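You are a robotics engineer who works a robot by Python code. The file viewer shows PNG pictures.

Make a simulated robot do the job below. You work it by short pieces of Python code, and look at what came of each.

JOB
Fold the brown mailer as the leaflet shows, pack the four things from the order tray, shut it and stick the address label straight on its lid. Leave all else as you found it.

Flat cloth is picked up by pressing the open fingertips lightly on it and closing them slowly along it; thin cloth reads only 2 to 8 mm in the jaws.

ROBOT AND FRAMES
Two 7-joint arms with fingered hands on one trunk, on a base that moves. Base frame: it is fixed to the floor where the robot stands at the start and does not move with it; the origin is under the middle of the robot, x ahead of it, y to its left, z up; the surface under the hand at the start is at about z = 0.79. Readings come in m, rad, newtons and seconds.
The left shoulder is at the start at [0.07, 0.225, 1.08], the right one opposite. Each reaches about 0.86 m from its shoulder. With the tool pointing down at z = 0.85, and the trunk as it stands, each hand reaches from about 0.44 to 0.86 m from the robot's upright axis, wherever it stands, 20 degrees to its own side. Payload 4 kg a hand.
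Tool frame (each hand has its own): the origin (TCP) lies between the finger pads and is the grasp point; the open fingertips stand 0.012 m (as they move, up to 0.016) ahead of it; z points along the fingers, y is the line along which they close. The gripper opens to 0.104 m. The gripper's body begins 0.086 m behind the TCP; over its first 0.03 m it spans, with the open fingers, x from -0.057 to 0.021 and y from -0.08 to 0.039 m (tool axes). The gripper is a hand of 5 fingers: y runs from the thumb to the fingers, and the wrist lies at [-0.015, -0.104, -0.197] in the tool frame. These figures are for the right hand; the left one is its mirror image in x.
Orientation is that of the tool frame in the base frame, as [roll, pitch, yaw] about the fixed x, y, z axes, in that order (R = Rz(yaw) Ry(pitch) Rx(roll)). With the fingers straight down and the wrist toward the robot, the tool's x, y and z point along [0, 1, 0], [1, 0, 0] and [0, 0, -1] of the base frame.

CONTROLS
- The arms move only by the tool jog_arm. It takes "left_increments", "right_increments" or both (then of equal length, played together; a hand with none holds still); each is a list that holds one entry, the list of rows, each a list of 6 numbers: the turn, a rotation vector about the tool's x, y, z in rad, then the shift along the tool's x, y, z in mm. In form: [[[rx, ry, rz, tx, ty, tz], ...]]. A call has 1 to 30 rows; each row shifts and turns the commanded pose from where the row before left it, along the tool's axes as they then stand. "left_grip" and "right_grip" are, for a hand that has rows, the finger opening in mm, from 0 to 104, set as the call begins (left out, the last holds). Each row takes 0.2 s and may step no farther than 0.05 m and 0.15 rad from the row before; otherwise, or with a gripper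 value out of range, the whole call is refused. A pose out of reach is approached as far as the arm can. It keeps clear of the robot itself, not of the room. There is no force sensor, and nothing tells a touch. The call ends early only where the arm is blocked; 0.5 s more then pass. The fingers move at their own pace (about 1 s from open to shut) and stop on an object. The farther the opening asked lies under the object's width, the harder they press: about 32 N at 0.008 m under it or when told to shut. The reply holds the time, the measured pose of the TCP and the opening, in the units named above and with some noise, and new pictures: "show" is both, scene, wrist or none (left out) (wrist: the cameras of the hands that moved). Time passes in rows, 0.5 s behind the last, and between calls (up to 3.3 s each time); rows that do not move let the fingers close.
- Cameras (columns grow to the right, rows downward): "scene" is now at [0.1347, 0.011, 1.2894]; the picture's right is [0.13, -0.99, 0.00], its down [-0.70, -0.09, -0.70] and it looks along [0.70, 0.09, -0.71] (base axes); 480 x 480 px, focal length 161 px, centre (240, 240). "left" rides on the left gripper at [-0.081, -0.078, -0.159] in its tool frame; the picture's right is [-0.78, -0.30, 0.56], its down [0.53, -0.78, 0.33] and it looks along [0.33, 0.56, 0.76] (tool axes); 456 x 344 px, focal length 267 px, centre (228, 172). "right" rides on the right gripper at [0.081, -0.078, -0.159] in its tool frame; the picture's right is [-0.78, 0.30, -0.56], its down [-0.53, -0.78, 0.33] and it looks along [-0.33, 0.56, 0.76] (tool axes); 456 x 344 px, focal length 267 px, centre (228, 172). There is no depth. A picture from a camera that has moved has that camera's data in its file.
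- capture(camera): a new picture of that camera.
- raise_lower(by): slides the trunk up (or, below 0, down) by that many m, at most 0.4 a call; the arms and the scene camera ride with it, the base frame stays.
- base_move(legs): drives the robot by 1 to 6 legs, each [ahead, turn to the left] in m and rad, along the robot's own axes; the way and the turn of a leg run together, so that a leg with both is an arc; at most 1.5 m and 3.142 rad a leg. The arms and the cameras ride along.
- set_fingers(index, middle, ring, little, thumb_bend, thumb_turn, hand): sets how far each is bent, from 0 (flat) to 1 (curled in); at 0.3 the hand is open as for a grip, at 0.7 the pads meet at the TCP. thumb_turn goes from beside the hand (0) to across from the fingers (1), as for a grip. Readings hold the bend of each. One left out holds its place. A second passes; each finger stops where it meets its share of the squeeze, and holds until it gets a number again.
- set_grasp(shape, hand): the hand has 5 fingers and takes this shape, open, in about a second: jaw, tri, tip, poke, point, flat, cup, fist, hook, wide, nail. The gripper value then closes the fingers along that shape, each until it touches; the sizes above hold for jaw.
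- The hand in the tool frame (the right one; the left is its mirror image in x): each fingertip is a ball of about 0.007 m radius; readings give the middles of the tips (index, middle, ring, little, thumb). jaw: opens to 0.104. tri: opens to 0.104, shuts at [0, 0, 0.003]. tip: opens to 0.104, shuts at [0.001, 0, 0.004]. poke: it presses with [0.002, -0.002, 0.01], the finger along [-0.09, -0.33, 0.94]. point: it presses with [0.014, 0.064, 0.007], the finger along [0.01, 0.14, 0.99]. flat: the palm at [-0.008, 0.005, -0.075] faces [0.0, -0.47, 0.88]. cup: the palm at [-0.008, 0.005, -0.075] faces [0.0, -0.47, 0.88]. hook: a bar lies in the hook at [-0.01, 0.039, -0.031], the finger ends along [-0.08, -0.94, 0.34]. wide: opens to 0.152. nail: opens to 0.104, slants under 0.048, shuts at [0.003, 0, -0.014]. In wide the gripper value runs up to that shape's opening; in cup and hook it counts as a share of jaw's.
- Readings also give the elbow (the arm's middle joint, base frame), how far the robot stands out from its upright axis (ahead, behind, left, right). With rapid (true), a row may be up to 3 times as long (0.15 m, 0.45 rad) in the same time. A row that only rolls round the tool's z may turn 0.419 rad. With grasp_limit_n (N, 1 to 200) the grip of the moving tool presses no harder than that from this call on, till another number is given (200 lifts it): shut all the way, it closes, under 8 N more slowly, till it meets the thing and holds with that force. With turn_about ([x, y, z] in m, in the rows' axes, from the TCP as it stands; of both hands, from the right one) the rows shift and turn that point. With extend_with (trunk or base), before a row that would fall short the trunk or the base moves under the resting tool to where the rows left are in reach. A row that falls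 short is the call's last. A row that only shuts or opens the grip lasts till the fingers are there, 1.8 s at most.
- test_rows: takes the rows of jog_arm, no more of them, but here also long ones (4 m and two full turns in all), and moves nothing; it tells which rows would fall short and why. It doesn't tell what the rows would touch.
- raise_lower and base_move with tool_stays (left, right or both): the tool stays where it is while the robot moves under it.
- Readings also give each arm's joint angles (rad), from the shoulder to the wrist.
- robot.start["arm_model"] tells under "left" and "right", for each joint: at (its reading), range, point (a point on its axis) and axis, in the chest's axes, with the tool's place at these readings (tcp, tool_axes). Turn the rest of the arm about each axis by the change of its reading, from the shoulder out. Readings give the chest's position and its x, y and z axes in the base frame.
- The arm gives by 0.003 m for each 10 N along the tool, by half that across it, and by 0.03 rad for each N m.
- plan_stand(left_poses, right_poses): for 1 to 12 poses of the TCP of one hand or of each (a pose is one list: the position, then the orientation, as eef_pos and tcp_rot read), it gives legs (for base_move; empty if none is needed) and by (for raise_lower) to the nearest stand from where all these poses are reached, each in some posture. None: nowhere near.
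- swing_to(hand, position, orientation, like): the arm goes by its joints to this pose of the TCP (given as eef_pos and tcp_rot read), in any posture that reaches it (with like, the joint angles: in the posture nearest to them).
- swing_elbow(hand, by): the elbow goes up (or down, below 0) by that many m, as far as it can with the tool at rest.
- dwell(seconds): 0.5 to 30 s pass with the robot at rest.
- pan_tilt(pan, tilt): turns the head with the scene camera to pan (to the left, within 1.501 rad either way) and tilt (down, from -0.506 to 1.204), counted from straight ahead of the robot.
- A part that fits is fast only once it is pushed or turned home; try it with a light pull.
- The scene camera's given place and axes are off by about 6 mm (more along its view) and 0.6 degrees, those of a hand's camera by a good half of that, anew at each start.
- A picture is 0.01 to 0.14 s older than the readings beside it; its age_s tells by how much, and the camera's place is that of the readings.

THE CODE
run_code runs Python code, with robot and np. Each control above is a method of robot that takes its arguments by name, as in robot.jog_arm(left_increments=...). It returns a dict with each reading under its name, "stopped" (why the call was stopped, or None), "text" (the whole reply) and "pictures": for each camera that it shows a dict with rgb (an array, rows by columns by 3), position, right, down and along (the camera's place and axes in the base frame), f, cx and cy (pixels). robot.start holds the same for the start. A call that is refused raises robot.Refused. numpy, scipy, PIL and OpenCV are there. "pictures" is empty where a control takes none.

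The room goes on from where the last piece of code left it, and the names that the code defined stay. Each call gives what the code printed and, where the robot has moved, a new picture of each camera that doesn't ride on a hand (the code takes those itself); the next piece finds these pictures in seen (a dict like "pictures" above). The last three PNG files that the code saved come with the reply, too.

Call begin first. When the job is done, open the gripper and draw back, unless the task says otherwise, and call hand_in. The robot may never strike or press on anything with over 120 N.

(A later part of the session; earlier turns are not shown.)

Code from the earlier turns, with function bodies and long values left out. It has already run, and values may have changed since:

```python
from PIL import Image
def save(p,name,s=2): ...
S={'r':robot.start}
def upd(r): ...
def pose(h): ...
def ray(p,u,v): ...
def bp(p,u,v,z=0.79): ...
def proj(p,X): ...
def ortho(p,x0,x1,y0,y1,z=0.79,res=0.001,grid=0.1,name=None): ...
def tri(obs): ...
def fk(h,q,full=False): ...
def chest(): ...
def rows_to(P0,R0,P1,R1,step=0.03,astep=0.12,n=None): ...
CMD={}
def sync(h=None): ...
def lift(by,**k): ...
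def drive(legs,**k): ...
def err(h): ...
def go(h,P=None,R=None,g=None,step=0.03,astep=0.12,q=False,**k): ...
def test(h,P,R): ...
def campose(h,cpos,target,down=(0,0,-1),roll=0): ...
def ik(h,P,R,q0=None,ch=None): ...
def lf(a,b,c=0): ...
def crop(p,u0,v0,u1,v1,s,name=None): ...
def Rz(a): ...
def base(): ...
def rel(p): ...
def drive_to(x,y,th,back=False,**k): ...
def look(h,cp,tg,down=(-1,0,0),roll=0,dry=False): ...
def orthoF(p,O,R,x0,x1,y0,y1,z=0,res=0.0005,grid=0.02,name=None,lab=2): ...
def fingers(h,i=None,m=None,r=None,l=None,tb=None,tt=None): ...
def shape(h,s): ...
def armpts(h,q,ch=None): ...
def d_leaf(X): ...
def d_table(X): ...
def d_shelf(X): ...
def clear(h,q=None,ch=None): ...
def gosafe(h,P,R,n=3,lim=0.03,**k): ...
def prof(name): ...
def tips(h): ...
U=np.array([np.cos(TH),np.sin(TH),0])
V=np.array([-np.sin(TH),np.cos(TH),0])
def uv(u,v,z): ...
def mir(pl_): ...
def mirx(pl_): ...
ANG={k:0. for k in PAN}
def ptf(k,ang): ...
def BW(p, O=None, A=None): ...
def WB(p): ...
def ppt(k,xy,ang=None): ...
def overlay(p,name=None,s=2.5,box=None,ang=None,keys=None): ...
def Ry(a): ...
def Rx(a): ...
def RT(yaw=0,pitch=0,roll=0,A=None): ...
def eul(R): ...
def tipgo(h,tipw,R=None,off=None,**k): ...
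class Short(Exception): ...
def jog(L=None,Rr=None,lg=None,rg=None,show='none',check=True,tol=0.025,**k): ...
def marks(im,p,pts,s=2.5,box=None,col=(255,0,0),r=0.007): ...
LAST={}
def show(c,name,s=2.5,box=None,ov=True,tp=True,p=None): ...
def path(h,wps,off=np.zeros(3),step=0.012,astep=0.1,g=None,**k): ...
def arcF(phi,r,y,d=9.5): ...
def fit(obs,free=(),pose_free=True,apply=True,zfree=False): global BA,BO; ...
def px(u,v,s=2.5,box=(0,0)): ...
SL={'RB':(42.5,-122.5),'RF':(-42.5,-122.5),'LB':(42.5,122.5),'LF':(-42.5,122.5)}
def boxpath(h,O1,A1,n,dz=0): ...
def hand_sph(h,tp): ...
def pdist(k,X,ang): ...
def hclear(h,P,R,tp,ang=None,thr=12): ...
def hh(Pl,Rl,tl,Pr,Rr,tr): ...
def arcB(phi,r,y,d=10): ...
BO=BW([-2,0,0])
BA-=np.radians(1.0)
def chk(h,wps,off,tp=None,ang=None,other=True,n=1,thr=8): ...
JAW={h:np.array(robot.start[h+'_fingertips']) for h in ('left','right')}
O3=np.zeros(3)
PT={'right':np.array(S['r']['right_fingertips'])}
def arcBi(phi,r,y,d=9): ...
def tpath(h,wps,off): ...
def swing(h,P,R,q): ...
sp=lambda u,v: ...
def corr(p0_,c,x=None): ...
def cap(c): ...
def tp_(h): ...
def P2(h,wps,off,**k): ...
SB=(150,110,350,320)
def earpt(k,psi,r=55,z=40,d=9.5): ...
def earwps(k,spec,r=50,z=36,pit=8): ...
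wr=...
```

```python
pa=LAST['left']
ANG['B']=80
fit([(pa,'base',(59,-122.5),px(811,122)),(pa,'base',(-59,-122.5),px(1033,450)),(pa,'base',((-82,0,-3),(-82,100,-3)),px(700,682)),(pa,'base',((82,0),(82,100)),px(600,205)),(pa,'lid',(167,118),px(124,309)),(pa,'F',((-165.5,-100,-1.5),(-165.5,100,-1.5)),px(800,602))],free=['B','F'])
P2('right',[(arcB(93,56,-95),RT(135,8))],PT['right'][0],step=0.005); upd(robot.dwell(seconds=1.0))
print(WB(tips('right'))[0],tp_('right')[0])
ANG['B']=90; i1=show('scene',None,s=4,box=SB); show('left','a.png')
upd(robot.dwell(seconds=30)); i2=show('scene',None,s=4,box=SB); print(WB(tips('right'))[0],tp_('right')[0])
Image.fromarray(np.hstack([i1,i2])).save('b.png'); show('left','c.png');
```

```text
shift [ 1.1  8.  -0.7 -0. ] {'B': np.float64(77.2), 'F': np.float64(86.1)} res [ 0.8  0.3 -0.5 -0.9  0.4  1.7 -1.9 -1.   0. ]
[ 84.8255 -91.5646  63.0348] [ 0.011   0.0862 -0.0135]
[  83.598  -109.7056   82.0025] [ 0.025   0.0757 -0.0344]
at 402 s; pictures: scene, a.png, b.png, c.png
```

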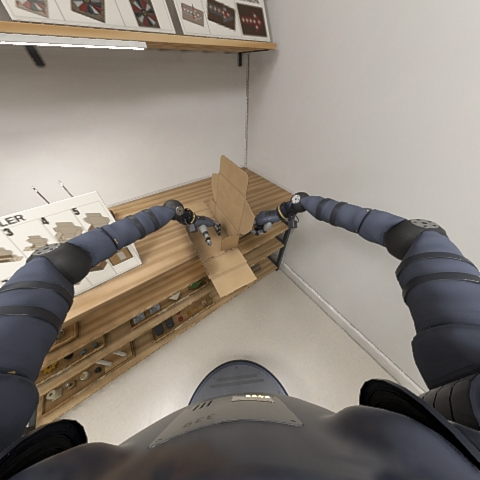

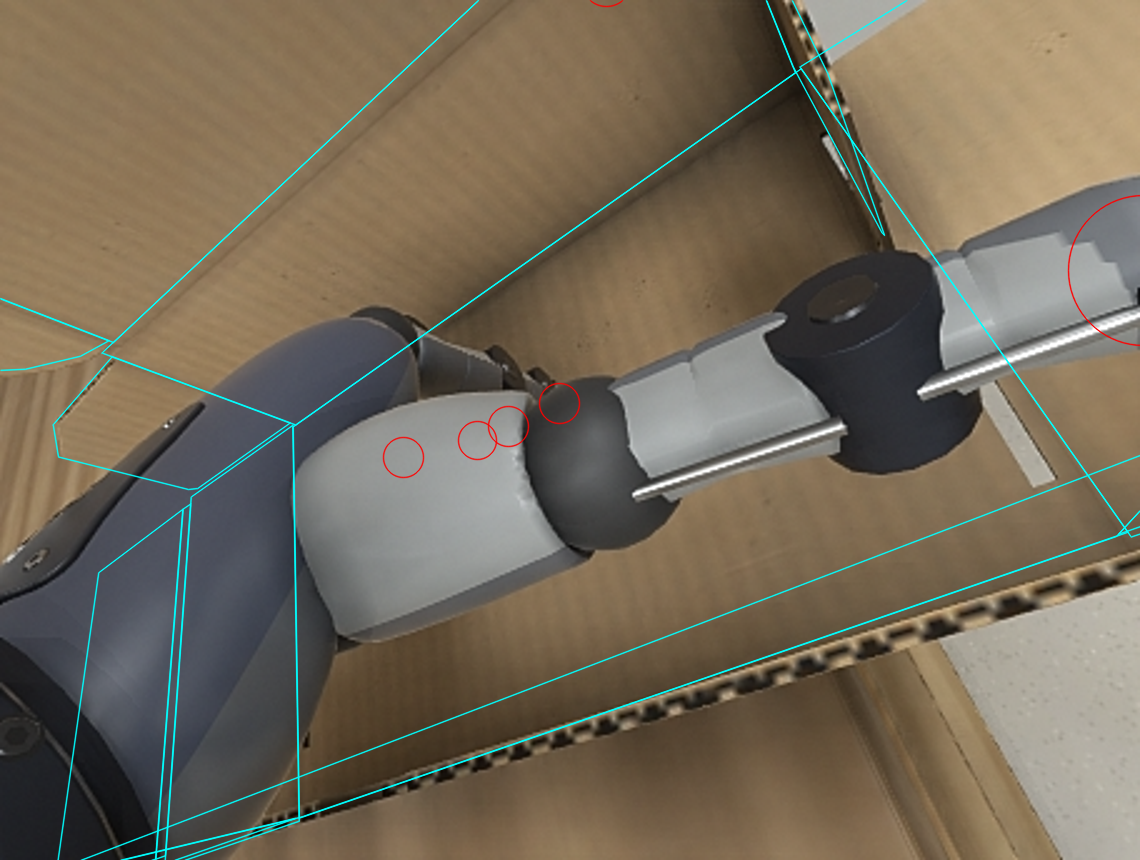

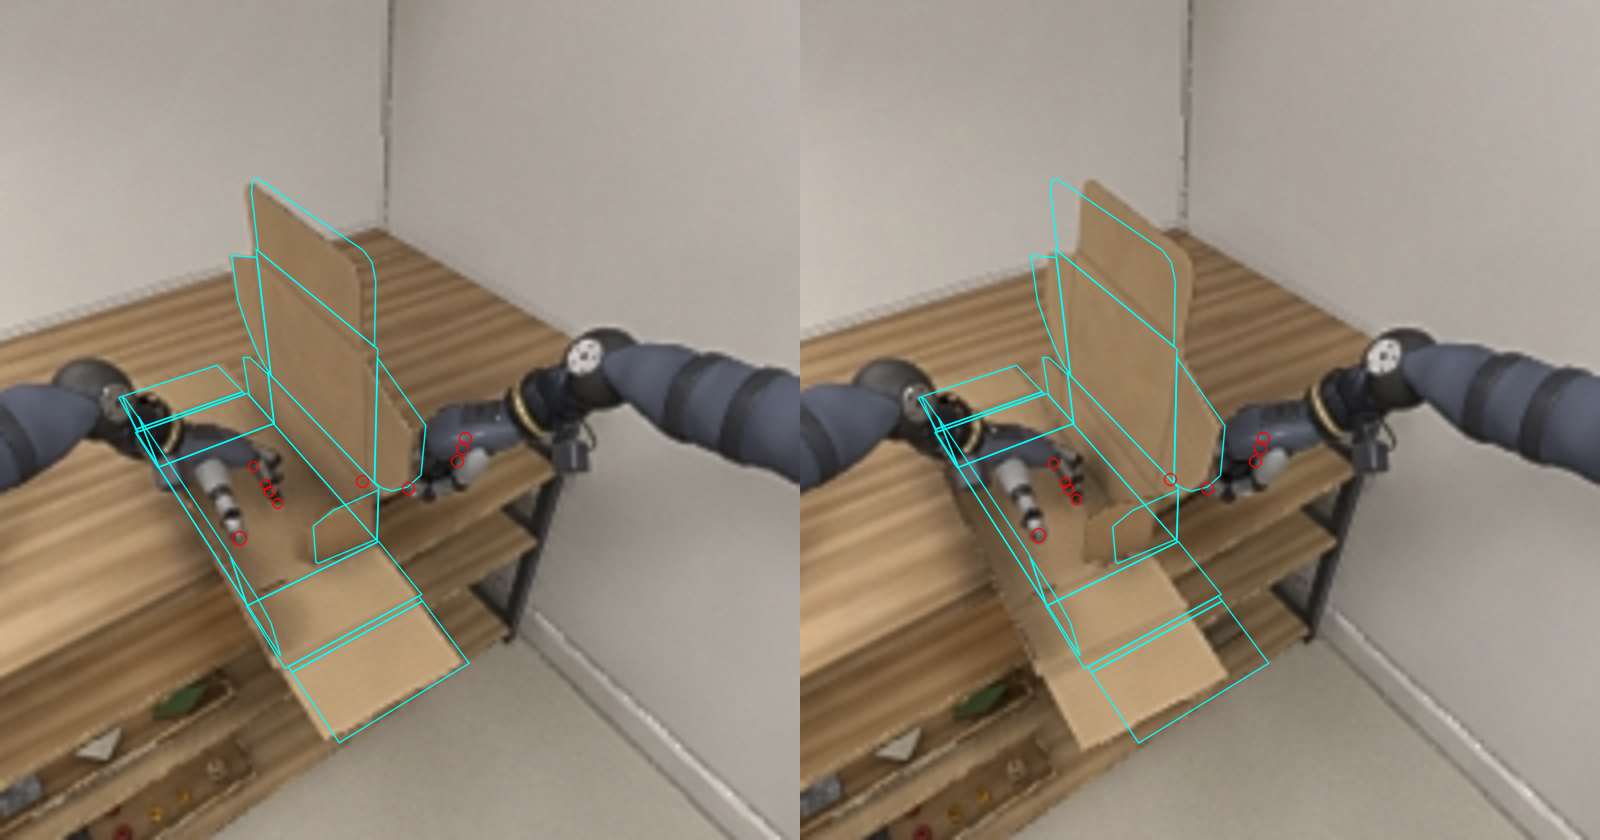

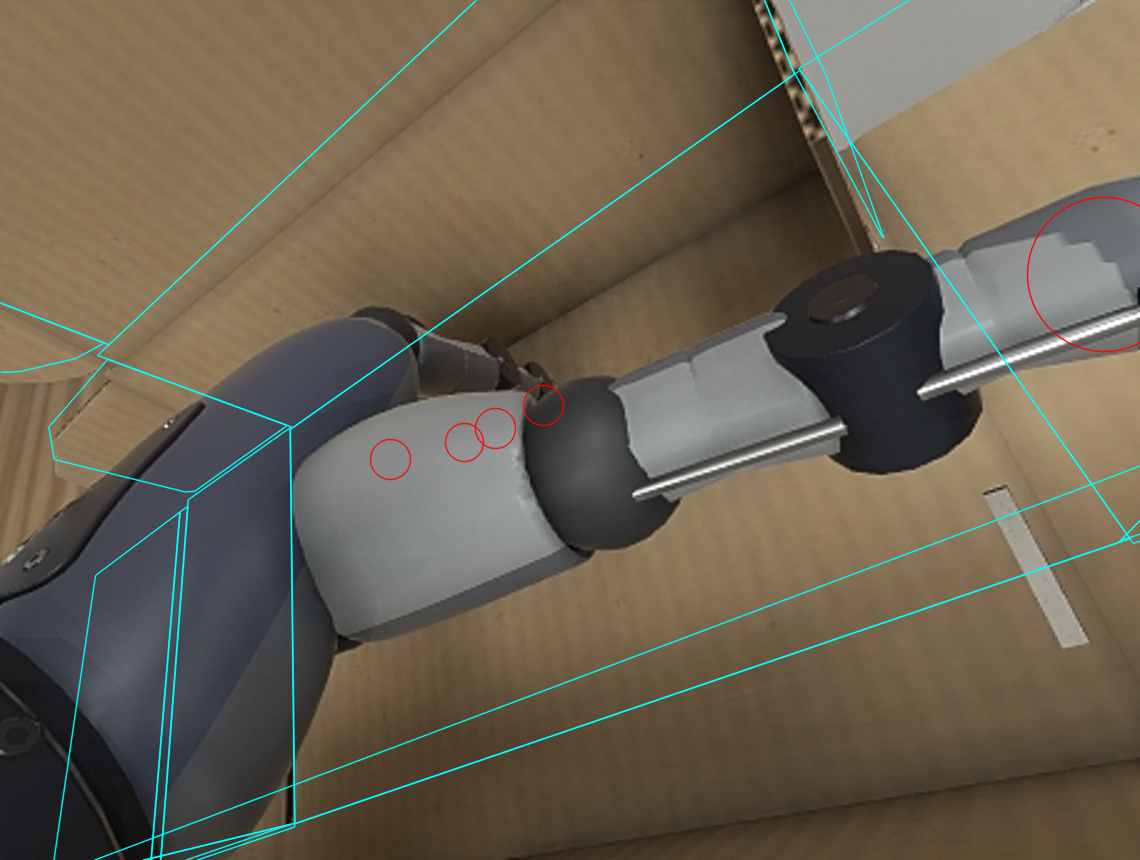

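```python
print(err('left'),WB(tips('left')),S['r']['left_bend'],tp_('left')*1000)
P2('right',[(BW([130,-130,56]),RT(130,8)),(BW([150,-220,70]),RT(115,8))],PT['right'][0],step=0.01); upd(robot.dwell(seconds=1.5))
print(tp_('right')*1000,S['r']['right_bend'])
show('left','a.png',ov=False); show('scene','b.png',s=5,box=SB,ov=False); show('right','c.png',ov=False);
```

```text
(array([ 1.4, -1.1,  4.2]), array([-0.9, -0.5,  0.1])) [[  15.6366   -9.6617    4.4647]
 [  14.0281    7.9585    8.7962]
 [  17.0124   23.0642    7.0495]
 [  11.403    39.2192   27.4497]
 [ -74.4699 -122.054    99.7582]] [0.33, 0.33, 0.3, 0.3, 0.0, 0.03] [[  -5.    55.8    3.7]
 [  12.7   56.    -0.6]
 [  27.4   60.6    1.1]
 [  44.1   56.4  -19.2]
 [-107.   -47.3  -90.1]]
[[ 25.   75.7 -34.4]
 [-10.2  -7.2 -56.6]
 [-24.5  -9.5 -63.8]
 [-38.6 -10.4 -66.8]
 [ 25.3  36.  -34.9]] [0.15, 1.0, 1.0, 1.0, 1.0, 0.81]
at 407 s; pictures: scene, a.png, b.png, c.png
```

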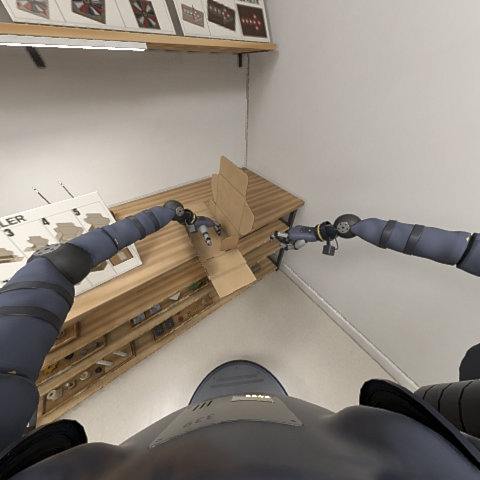

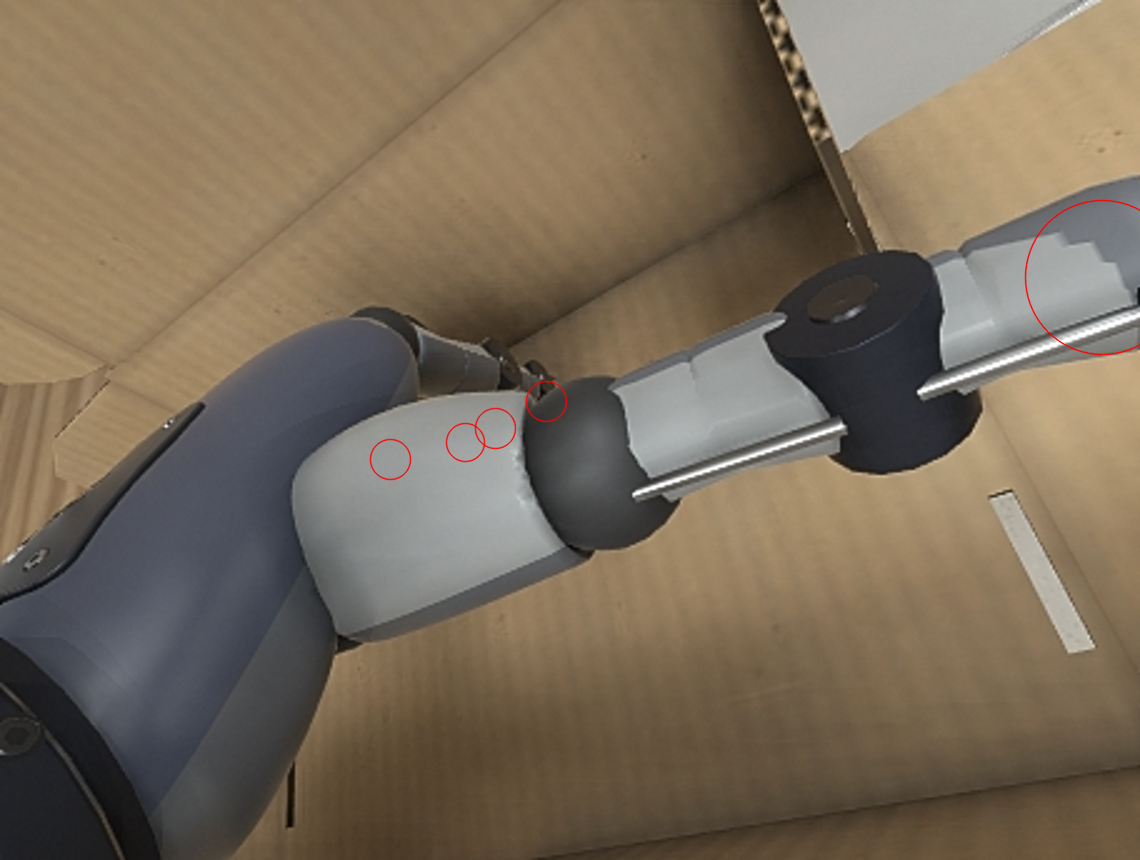

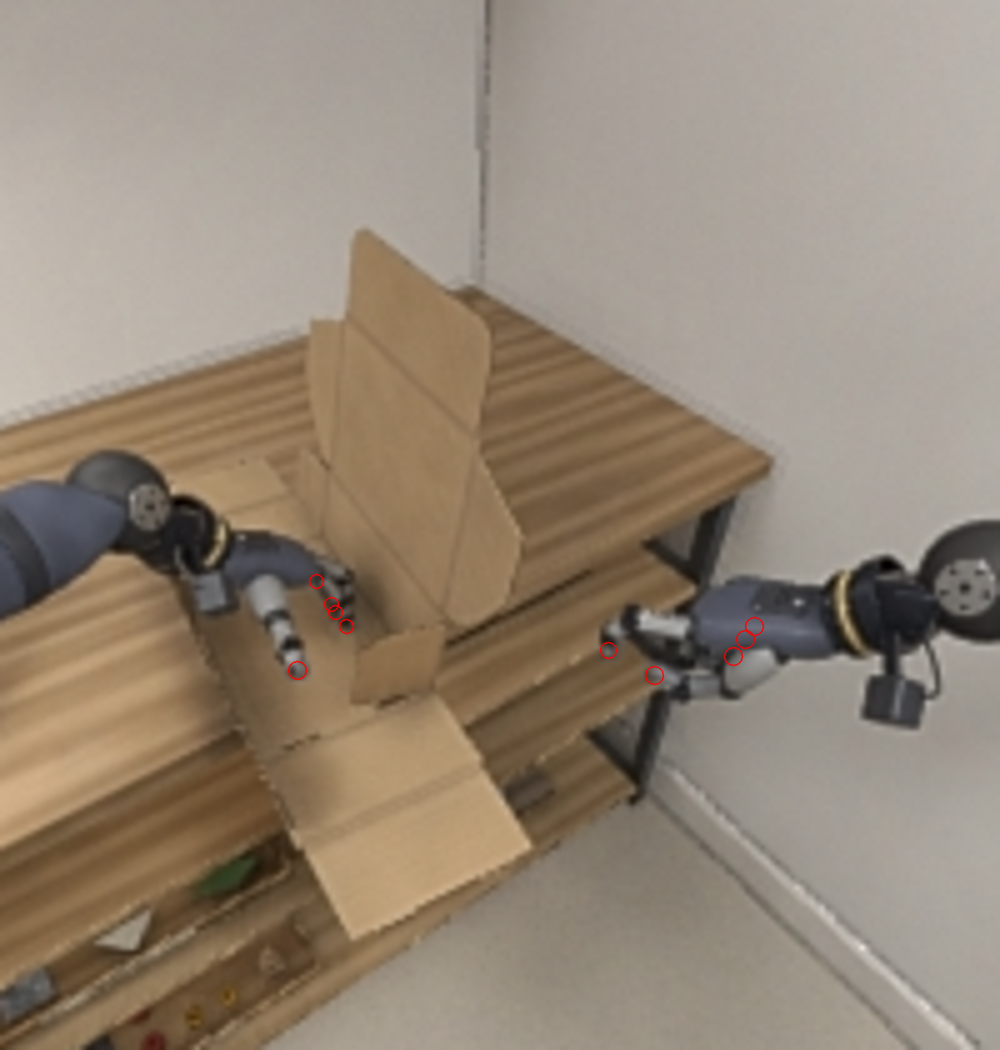

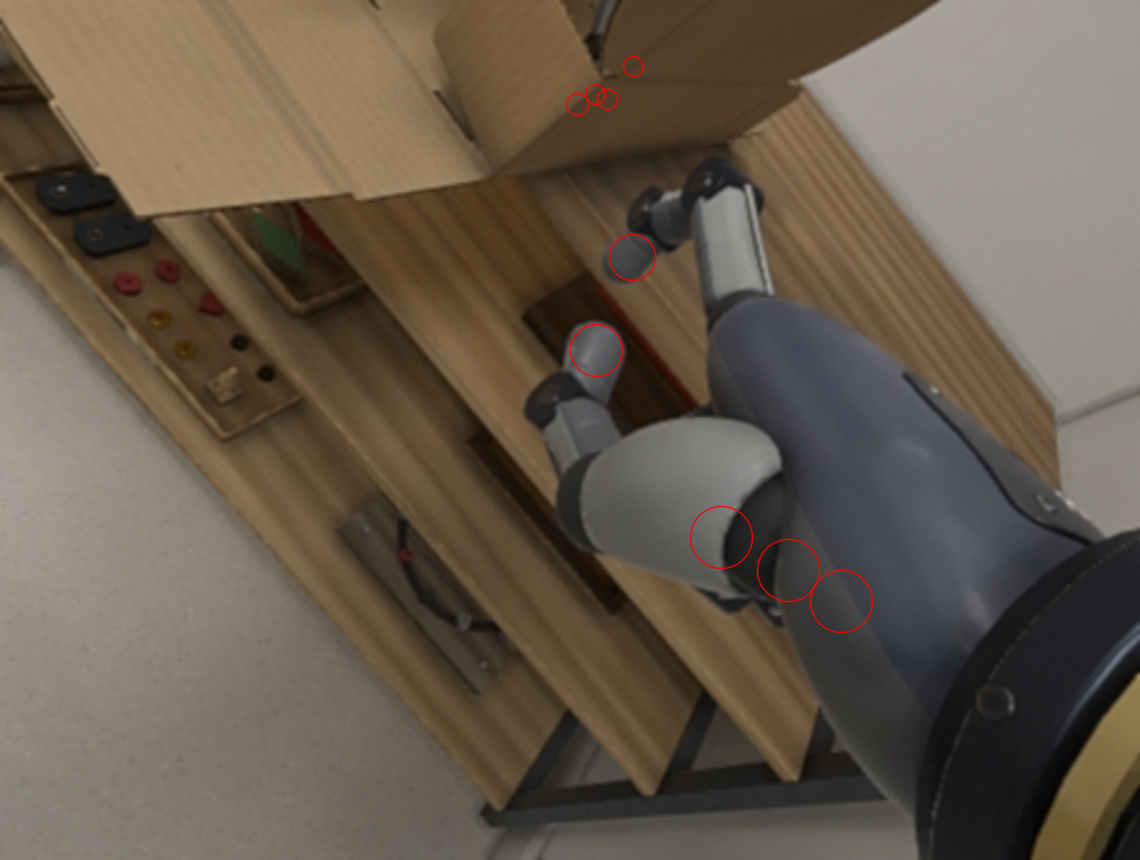

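```python
pa=LAST['left']; ps=LAST['scene']; pc=LAST['right']; sp=lambda u,v:px(u,v,5,SB)
fit([(pa,'base',SL['RF'],px(1042,572)),(pa,'base',(-59,-122.5),px(1082,651)),(pa,'base',(-42.5,122.5),px(291,795)),(pa,'base',((-80.5,0),(-80.5,100)),px(800,812)),(pa,'base',((80.5,0),(80.5,100)),px(660,262)),(pa,'lid',(167,118),px(110,366)),
 (pa,'B',((165.5,-100),(165.5,100)),px(440,90)),(pa,'BR',(146,-203,-1.5),px(820,140)),
 (pc,'R',(83,-211),px(355,199)),(pc,'base',(82,-128),px(496,177)),(pc,'B',(165.5,-126,-3),px(603,78)),(pc,'R2',(76,-301),px(143,217)),
 (ps,'lid',(326,-118),sp(477,440)),(ps,'WR',(291,-192),sp(521,540)),(ps,'WL',(291,192),sp(311,321)),(ps,'R2',(-76,-301),sp(352,936))],free=['B','BR','R','lid'])
print(BO@U,BO@V,np.degrees(BA),WB(tips('left')))
show('left','a.png',p=pa); show('scene','b.png',s=5,box=SB,p=ps);
```

```text
shift [-1.6 33.9 -2.9 -0. ] {'B': np.float64(79.2), 'BR': np.float64(96.0), 'R': np.float64(-1.0), 'lid': np.float64(-0.5)} res [-1.3 -3.1  0.4 -2.4 -2.3 -4.2  5.2  0.3 -4.2  2.2 -0.3 -0.6 -1.1  3.3 -1.8 -2.2 -3.   4.9 -2.9 -4.8  0.2  0.3 -0.2  0.8 -0.5 -1.4 -0.2  0.8  1.5]
0.42378096424916406 -0.590934404141063 -75.62635447437745 [[  49.5771  -17.2067    4.5051]
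 [  46.4384    2.0353    8.6275]
 [  48.6814   17.2666    6.8615]
 [  42.3081   33.1522   27.2489]
 [ -35.5406 -132.0326   99.8111]]
at 407 s; pictures: a.png, b.png
```

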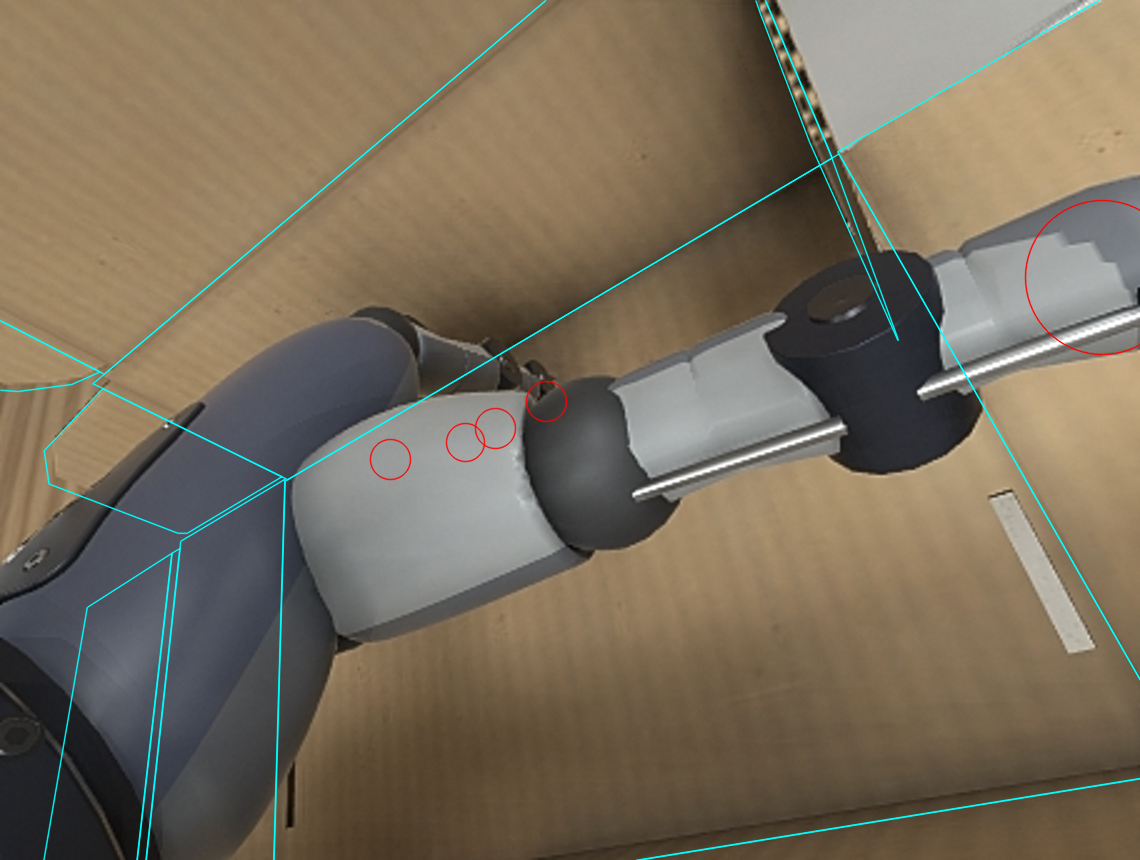

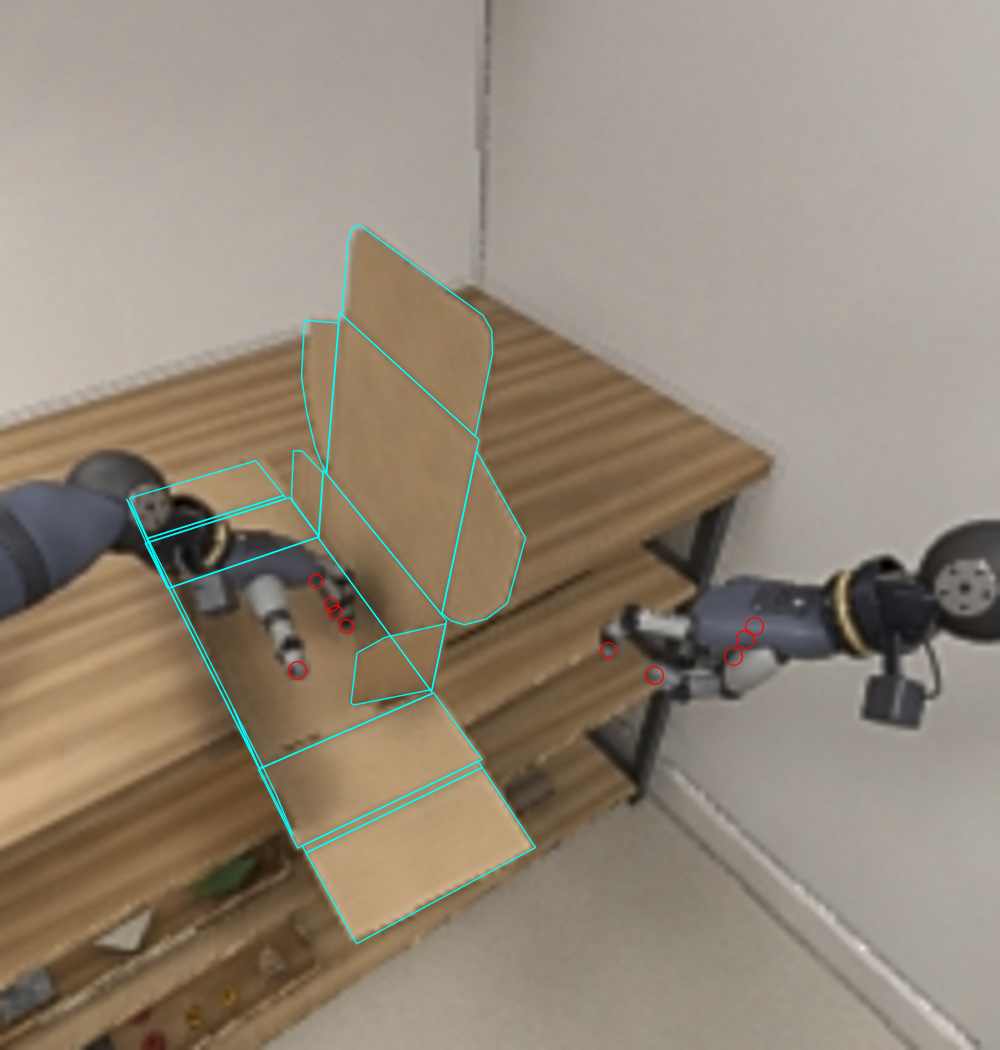

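```python
ANG.update(R=-3,lid=0,F=85)
P,R=CMD['left']; go('left',P+[0,0,0.05]-Rz(BA)[:,0]*0.01,step=0.015); go('left',BW([-70,0,150]),RT(0))
shape('left','jaw'); go('left',g=104); shape('right','point'); upd(robot.dwell(seconds=1.5))
PT['right']=tp_('right'); print(PT['right']*1000, tp_('left')*1000)
show('left','a.png')
wl=[(BW([-75,0,60]),RT(0)),(BW([-75,0,5]),None)]; chk('left',wl,O3)
wr=[(BW([20,-290,90]),RT(85,20)),(BW([-110,-260,60]),RT(65,25))]+earwps('FR',[(-20,55),(0,55),(20,62),(40,70),(60,78),(80,85),(100,92),(115,96),(132,100)],r=52,z=30,pit=25)
chk('right',wr,PT['right'][0]); print(tpath('right',wr,PT['right'][0]))
```

```text
left at [ 0.5784 -0.3927  0.8494] err [-0.4  1.2  1.5] [-0.  -0.1  0.1] w 0.1573
left at [ 0.5852 -0.3372  0.9437] err [-0.6  1.1  0.7] [-0.1  0.2  0.1] w 0.1574
left at [ 0.585  -0.3372  0.9434] err [-0.8  1.1  0.4] [0.  0.2 0.1] w 0.1017
[[ 13.6  62.2  -0.2]
 [-10.2  -7.2 -56.6]
 [-24.5  -9.5 -63.8]
 [-37.   -9.6 -67. ]
 [ 18.   31.2 -26.7]] [[ -5.5  57.9   2.4]
 [ 11.2  58.7   4.6]
 [ 27.4  60.6   1.1]
 [ 42.2  53.8 -16.5]
 [  0.5 -59.7   2.4]]
0 [-75.   0.  60.] {}   
1 [-75.   0.   5.] {'base': (-7, 'mid'), 'F': (2, 'thumb'), 'table': (-4, 'mid')}   
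0 [  20. -290.   90.] {} IK 0.022 0.02  
1 [-110. -260.   60.] {}   
2 [-111. -172.   28.] {}   
3 [ -94. -178.   29.] {'FR': (-1, 'idx')}   
4 [ -76. -178.   31.] {'FR': (-1, 'idx')}   
5 [ -59. -172.   32.] {'FR': (0, 'idx')}   
6 [ -44. -160.   33.] {'FR': (-1, 'idx')}   
7 [ -35. -144.   34.] {'FR': (-1, 'idx')}   
8 [ -32. -126.   34.] {'FR': (0, 'idx')}   
9 [ -34. -113.   34.] {'FR': (0, 'idx')}   
10 [-40. -98.  34.] {'FR': (-1, 'idx')}   
right hand would fall short: row 2, 3 (row 2: joint 4 at its end (1 is at the shoulder); short by 0.042 m and 0.122 rad; another posture of the arm reaches the last pose; with extend_with the robot looks for a place from which the rows are in reach)
at 414 s; pictures: scene, a.png
```

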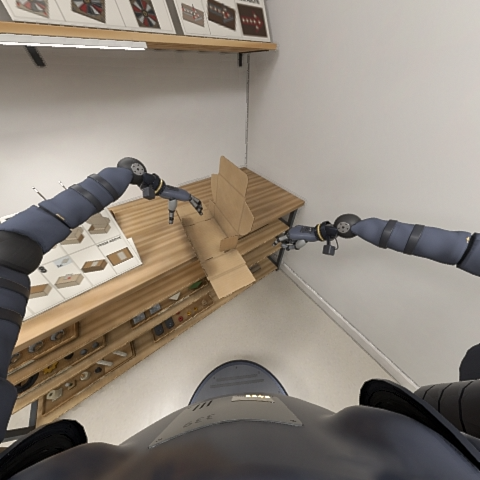

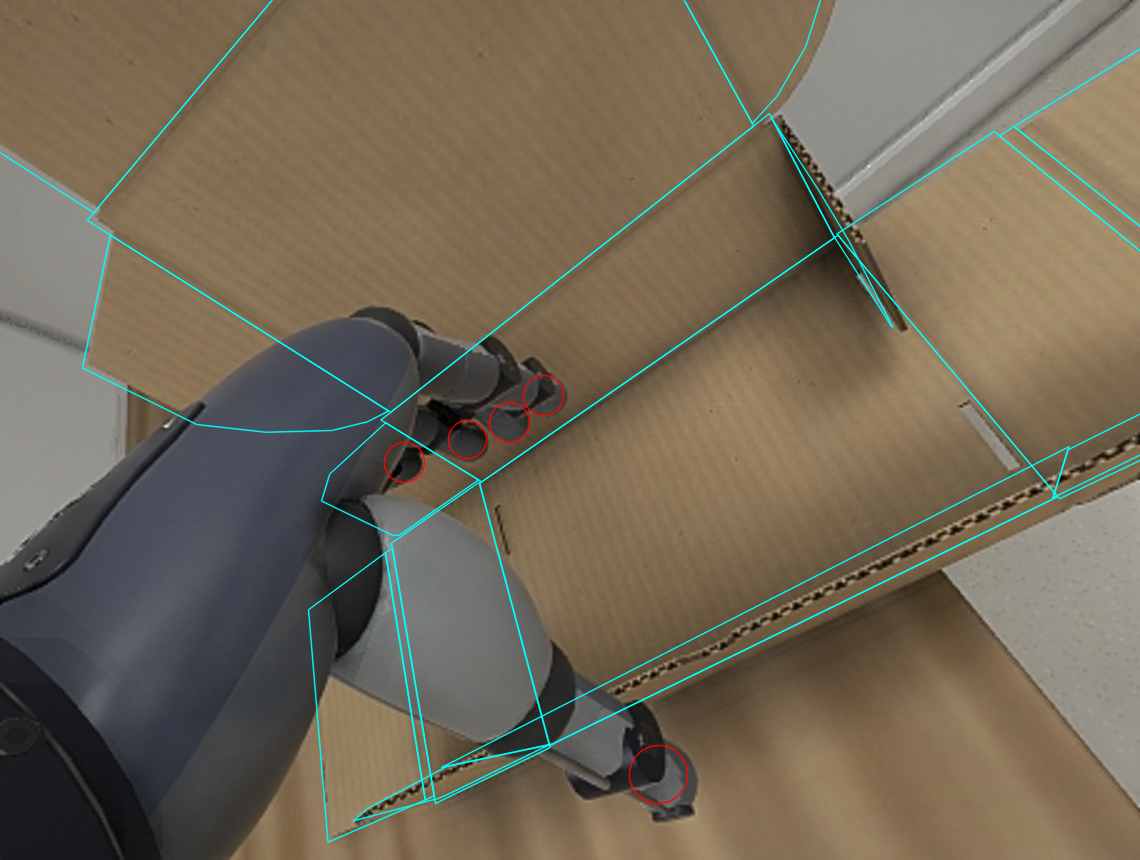

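```python
pa=LAST['left']
fit([(pa,'base',SL['RF'],px(989,436)),(pa,'base',SL['LB'],px(503,530)),(pa,'R2',(-76,301*-1),px(0,0))][:2]+[(pa,'L2',(-76,301),px(332,834)),(pa,'base',((-82,0,-3),(-82,100,-3)),px(800,638)),(pa,'base',(82,-128),px(843,238)),(pa,'B',(165.5,-126,-1.5),px(777,117)),(pa,'BR',(88,-203,-1.5),px(904,328)),
 (pa,'F',((-165.5,-100,-1.5),(-165.5,100,-1.5)),px(800,598)),(pa,'F',((-165.5,-100,-1.5),(-165.5,100,-1.5)),px(1040,486))],free=['F','B','BR'])
wl=[(BW([-73,0,60]),RT(0)),(BW([-73,0,20]),None),(BW([-73,0,4]),None)]; P2('left',wl,O3,step=0.015); print(WB(tips('left')),err('left'))
wr=[(BW([60,-225,45]),RT(95,20)),(BW([-30,-240,42]),RT(70,25)),(BW([-110,-235,40]),RT(58,25))]+earwps('FR',[(-20,55),(0,55),(20,62),(40,70),(60,78),(80,85),(100,92),(115,96),(132,100)],r=52,z=30,pit=25)
chk('right',wr[:4],PT['right'][0]); print(tpath('right',wr,PT['right'][0]))
```

```text
shift [-1.6  3.2 -1.1 -0. ] {'F': np.float64(85.9), 'B': np.float64(77.8), 'BR': np.float64(95.6)} res [-0.8 -0.1 -0.4  0.5 -2.3  1.4 -1.6  1.9  0.4  0.2 -1.7  0.4  0.7  0.5 -0.4]
[[ -17.1652   -4.0523    7.6061]
 [ -15.5434   12.659     7.4014]
 [ -14.6537   28.8457    9.2796]
 [ -21.8187   43.4341   26.9115]
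 [-134.778     1.3714    5.715 ]] (array([0.6, 2.3, 5.1]), array([-0.8, -0.8,  0.3]))
0 [  60. -225.   45.] {} IK 0.002 0.03  
1 [ -30. -240.   42.] {}   
2 [-110. -235.   40.] {}   
3 [-111. -172.   28.] {}   
every row is in reach
at 417 s; pictures: scene
```

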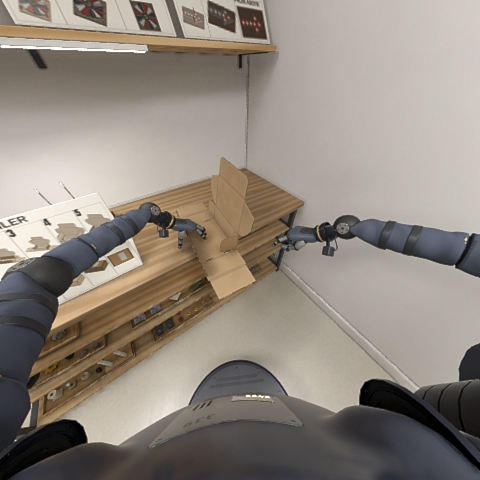

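```python
P2('right',wr[:4],PT['right'][0],step=0.02)
P2('right',wr[4:],PT['right'][0],step=0.01); upd(robot.dwell(seconds=1.5)); print(WB(tips('right'))[0],WB(wr[-1][0]),tp_('right')[0])
ANG['FR']=132; show('left','a.png')
P2('right',[(earpt('FR',100,52,30),None),(BW([-30,-175,35]),RT(90,25))],PT['right'][0],step=0.01); upd(robot.dwell(seconds=1.0))
ANG['FR']=95; show('left','b.png'); show('right','c.png');
```

```text
[-40.2641 -97.6768  32.9748] [-39.2844 -98.2651  33.1723] [0.0139 0.0618 0.0003]
at 431 s; pictures: scene, a.png, b.png, c.png
```

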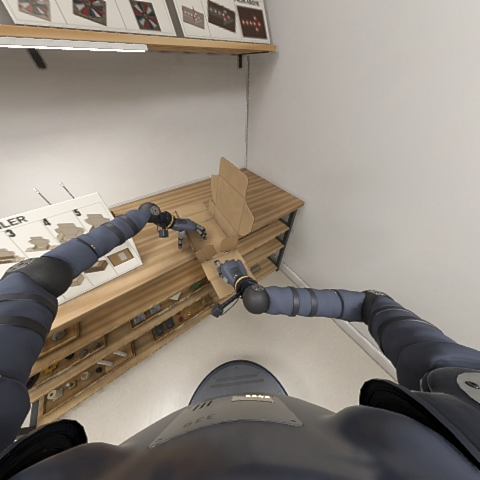

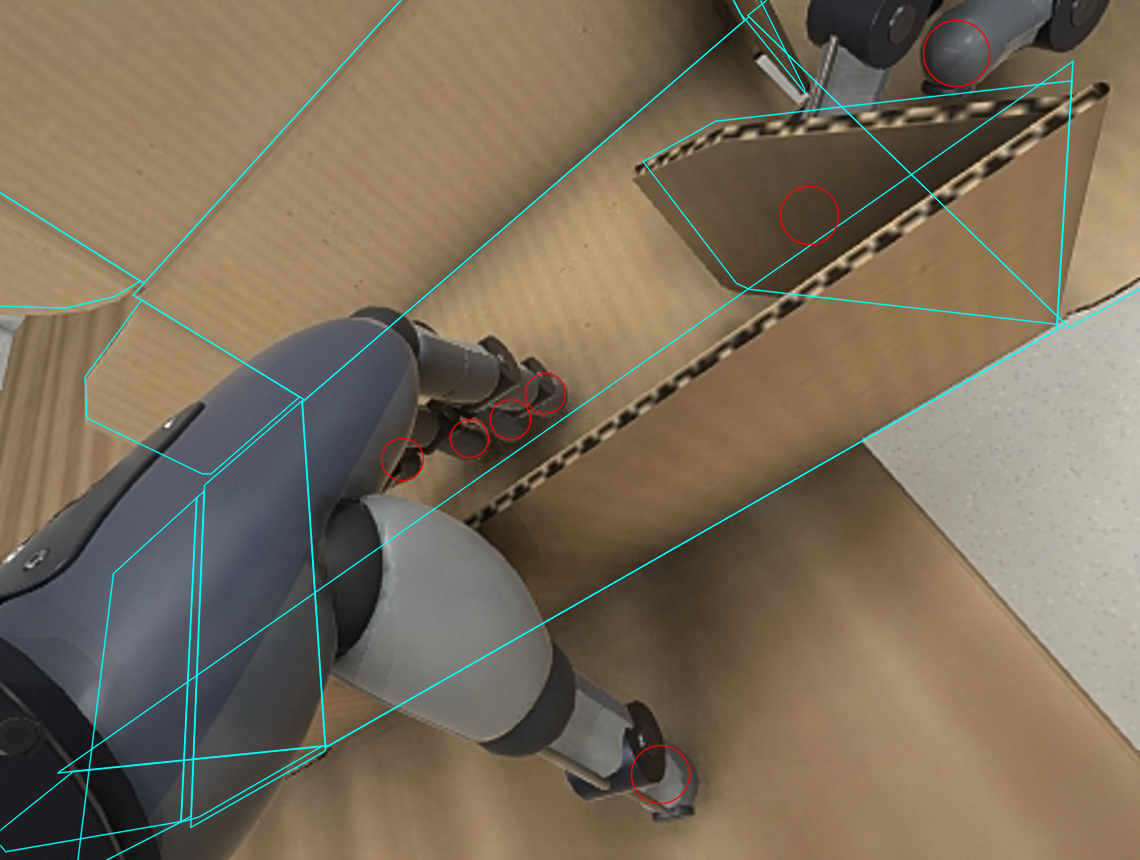

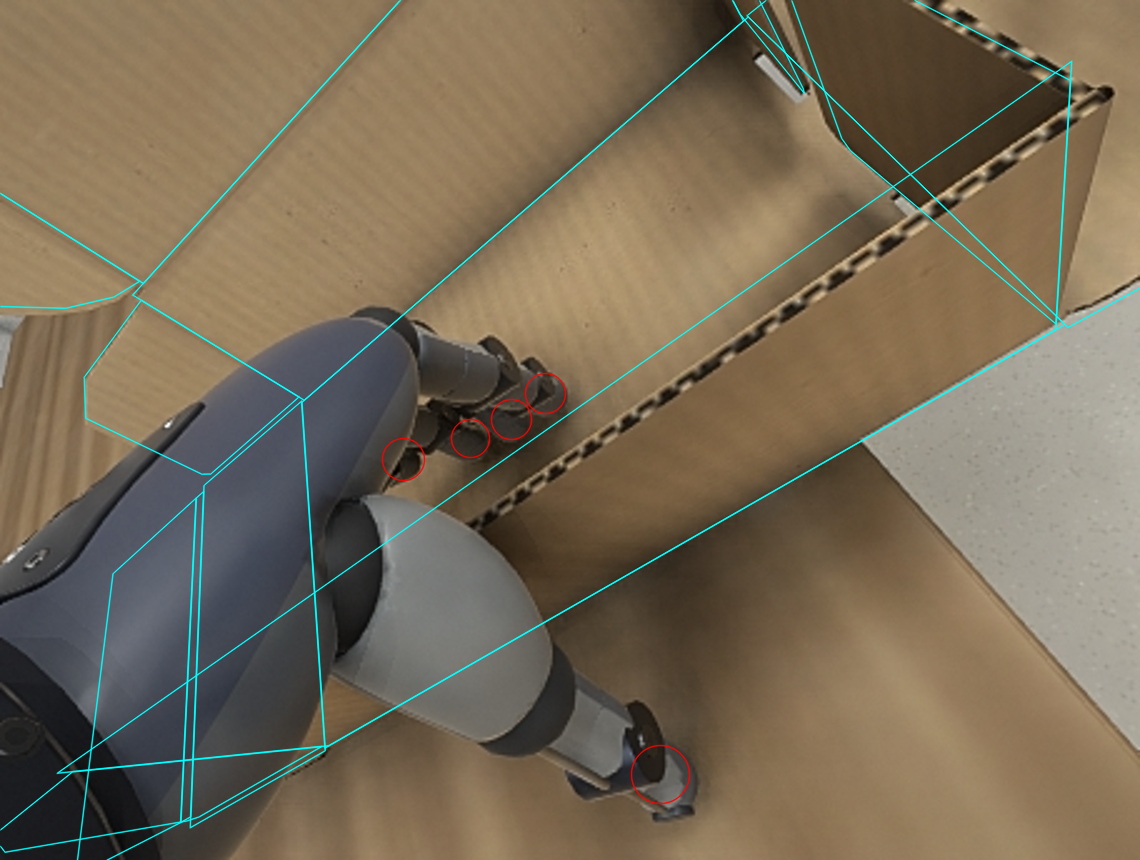

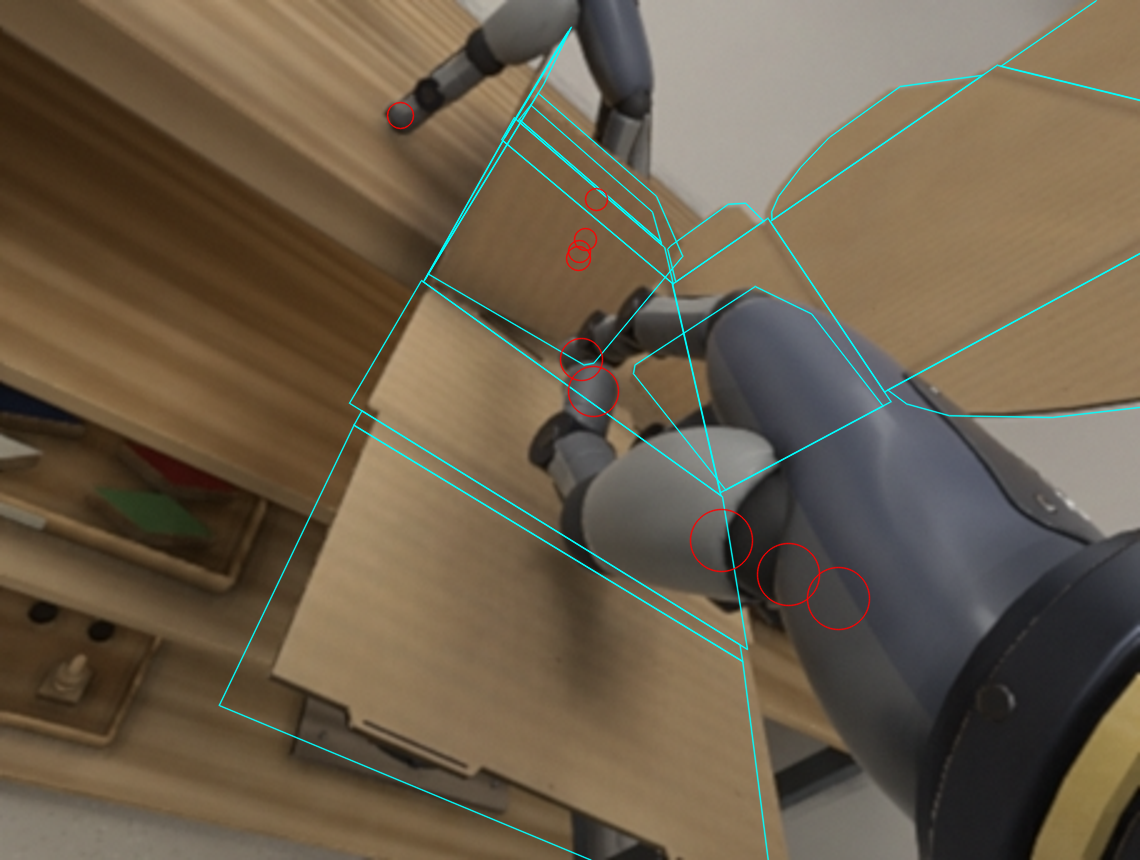

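```python
ANG.update(FR=94,F=84,R=-9)
print(S['r']['left_joint angles'],S['r']['right_joint angles'])
def jawtips(h,g):
    a=JAW[h].copy(); s=(104-g)/2000
    a[:3,1]-=s; a[3,1]-=s*0.9; a[3,2]+=s*0.13; a[4,1]+=s; return a
def sidept(sd,phi,r,x=0,d=9.5):
    sy=1 if sd=='L' else -1; a=np.radians(phi)
    return BW([x,sy*(128+r*np.cos(a)+d*np.sin(a)),r*np.sin(a)-d*np.cos(a)])
def rollpt(sd,beta,r,x=0,d=9.5):
    sy=1 if sd=='L' else -1; a=np.radians(beta); s=np.radians((90-beta)/2)
    hy=128-7*np.sin(s); hz=83+7*np.cos(s)
    return BW([x,sy*(hy-r*np.cos(a)+d*np.sin(a)),hz+r*np.sin(a)+d*np.cos(a)])
def rollang(sd,beta): return {sd:90,sd+'1':(90-beta)/2,sd+'2':(90-beta)/2}
g=80; tp=jawtips('right',g); off=tp[1]
wr=[(BW([130,-240,50]),RT(110,30)),(BW([135,-270,-20]),RT(110,50)),(BW([130,-275,-70]),RT(105,58)),(BW([5,-272,-62]),RT(95,58))]
wr+=[(sidept('R',a,r_,5),RT(92,pi_),{'R':a}) for a,r_,pi_ in [(-8,146,58),(10,146,55),(30,146,48),(50,146,42),(70,148,38),(90,150,35)]]
wr+=[(rollpt('R',b_,60,5),RT(90,pi_),rollang('R',b_)) for b_,pi_ in [(70,33),(50,31),(30,29),(10,25)]]
chk('right',wr,off,tp); print(tpath('right',wr,off))
for b_,pi_,g in [(-5,22,70),(-25,15,65),(-50,8,50),(-70,3,32),(-90,0,12)]:
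    tp=jawtips('right',g); R=RT(90,pi_); X=rollpt('R',b_,60,5); chk('right',[(X,R,rollang('R',b_))],tp[1],tp); print('   thumb',WB(X-R@tp[1]+R@tp[4]).round())
```

```text
[1.23, 0.564, -1.384, 1.045, 1.82, -0.942, -0.888] [0.695, 0.538, -1.395, 2.115, -0.199, -1.182, 1.21]
0 [ 130. -240.   50.] {}   
1 [ 135. -270.  -20.] {}   
2 [ 130. -275.  -70.] {}   
3 [   5. -272.  -62.] {'R2': (-5, 'mid')}   
4 [   5. -271.  -30.] {'R2': (-9, 'ring')}   
5 [   5. -273.   16.] {'R2': (-9, 'idx')}   
6 [   5. -259.   65.] {'R2': (-9, 'mid')}   
7 [   5. -229.  106.] {'R2': (-7, 'mid')}   
8 [   5. -188.  136.] {'R2': (-1, 'mid')}   
9 [   5. -137.  150.] {'R2': (-1, 'mid')}   
10 [   5. -115.  150.] {'R2': (-1, 'mid')}   
11 [  5. -94. 142.] {'R2': (-1, 'mid')}   
12 [  5. -77. 127.] {'R2': (0, 'mid')}   
13 [  5. -66. 108.] {'R2': (0, 'mid')}   
every row is in reach
0 [  5. -62.  92.] {'R': (2, 'thumb'), 'R2': (-1, 'mid')}   
   thumb [  -6. -140.   61.]
0 [  5. -64.  70.] {'R': (2, 'thumb'), 'R2': (-1, 'idx')}   
   thumb [  -6. -140.   50.]
0 [  5. -76.  46.] {'R': (1, 'thumb'), 'R2': (-1, 'idx')}   
   thumb [  -6. -139.   37.]
0 [  5. -92.  31.] {'FR': (7, 'thumb'), 'R': (0, 'thumb'), 'R2': (-1, 'idx')}   
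   thumb [  -6. -138.   29.]
0 [   5. -111.   23.] {'FR': (2, 'idx'), 'BR': (1, 'mid'), 'R': (-1, 'thumb'), 'R2': (-1, 'idx')}   
   thumb [  -6. -137.   24.]
at 431 s; pictures: scene
```

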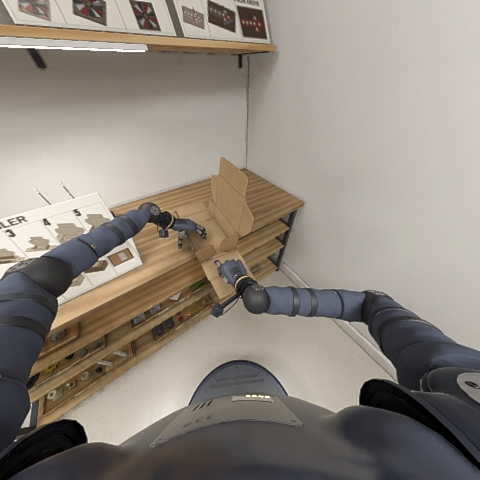

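```python
P2('right',[(BW([10,-225,42]),RT(85,25)),(BW([130,-240,50]),RT(110,30))],PT['right'][0],step=0.02)
shape('right','jaw'); go('right',g=80); upd(robot.dwell(seconds=1.5)); tp=tp_('right'); off=tp[1]; print(tp*1000)
wr[2]=(BW([130,-275,-82]),RT(105,58)); wr[3]=(BW([5,-272,-82]),RT(95,58))
chk('right',wr[:4],off)
P2('right',wr[:4],off,step=0.02); show('scene','a.png',s=4,box=SB)
P2('right',wr[4:10],off,step=0.012); upd(robot.dwell(seconds=0.5)); ANG['R']=90
print(WB(tips('right')),err('left'))
show('left','b.png'); show('scene','c.png',s=4,box=SB);
```

```text
right at [ 0.3599 -0.6279  0.8116] err [-0.3 -2.6 -0.1] [-0.1 -0.  -0.1] w 0.0806
[[  5.6  46.8   4. ]
 [-10.9  48.6   3.7]
 [-27.6  47.9   0.3]
 [-42.8  48.3 -14.9]
 [ -0.1 -48.7   3.6]]
0 [ 130. -240.   50.] {}   
1 [ 135. -270.  -20.] {}   
2 [ 130. -275.  -82.] {}   
3 [   5. -272.  -82.] {}   
[[ -11.6024 -138.8524  149.0656]
 [   5.8625 -137.5081  149.884 ]
 [  21.9016 -138.5555  152.9599]
 [  37.3549 -146.5495  165.5904]
 [  -3.0482 -216.1867   94.2266]] (array([0.5, 0.5, 6.2]), array([-1.1, -0.8,  0.2]))
at 449 s; pictures: scene, a.png, b.png, c.png
```

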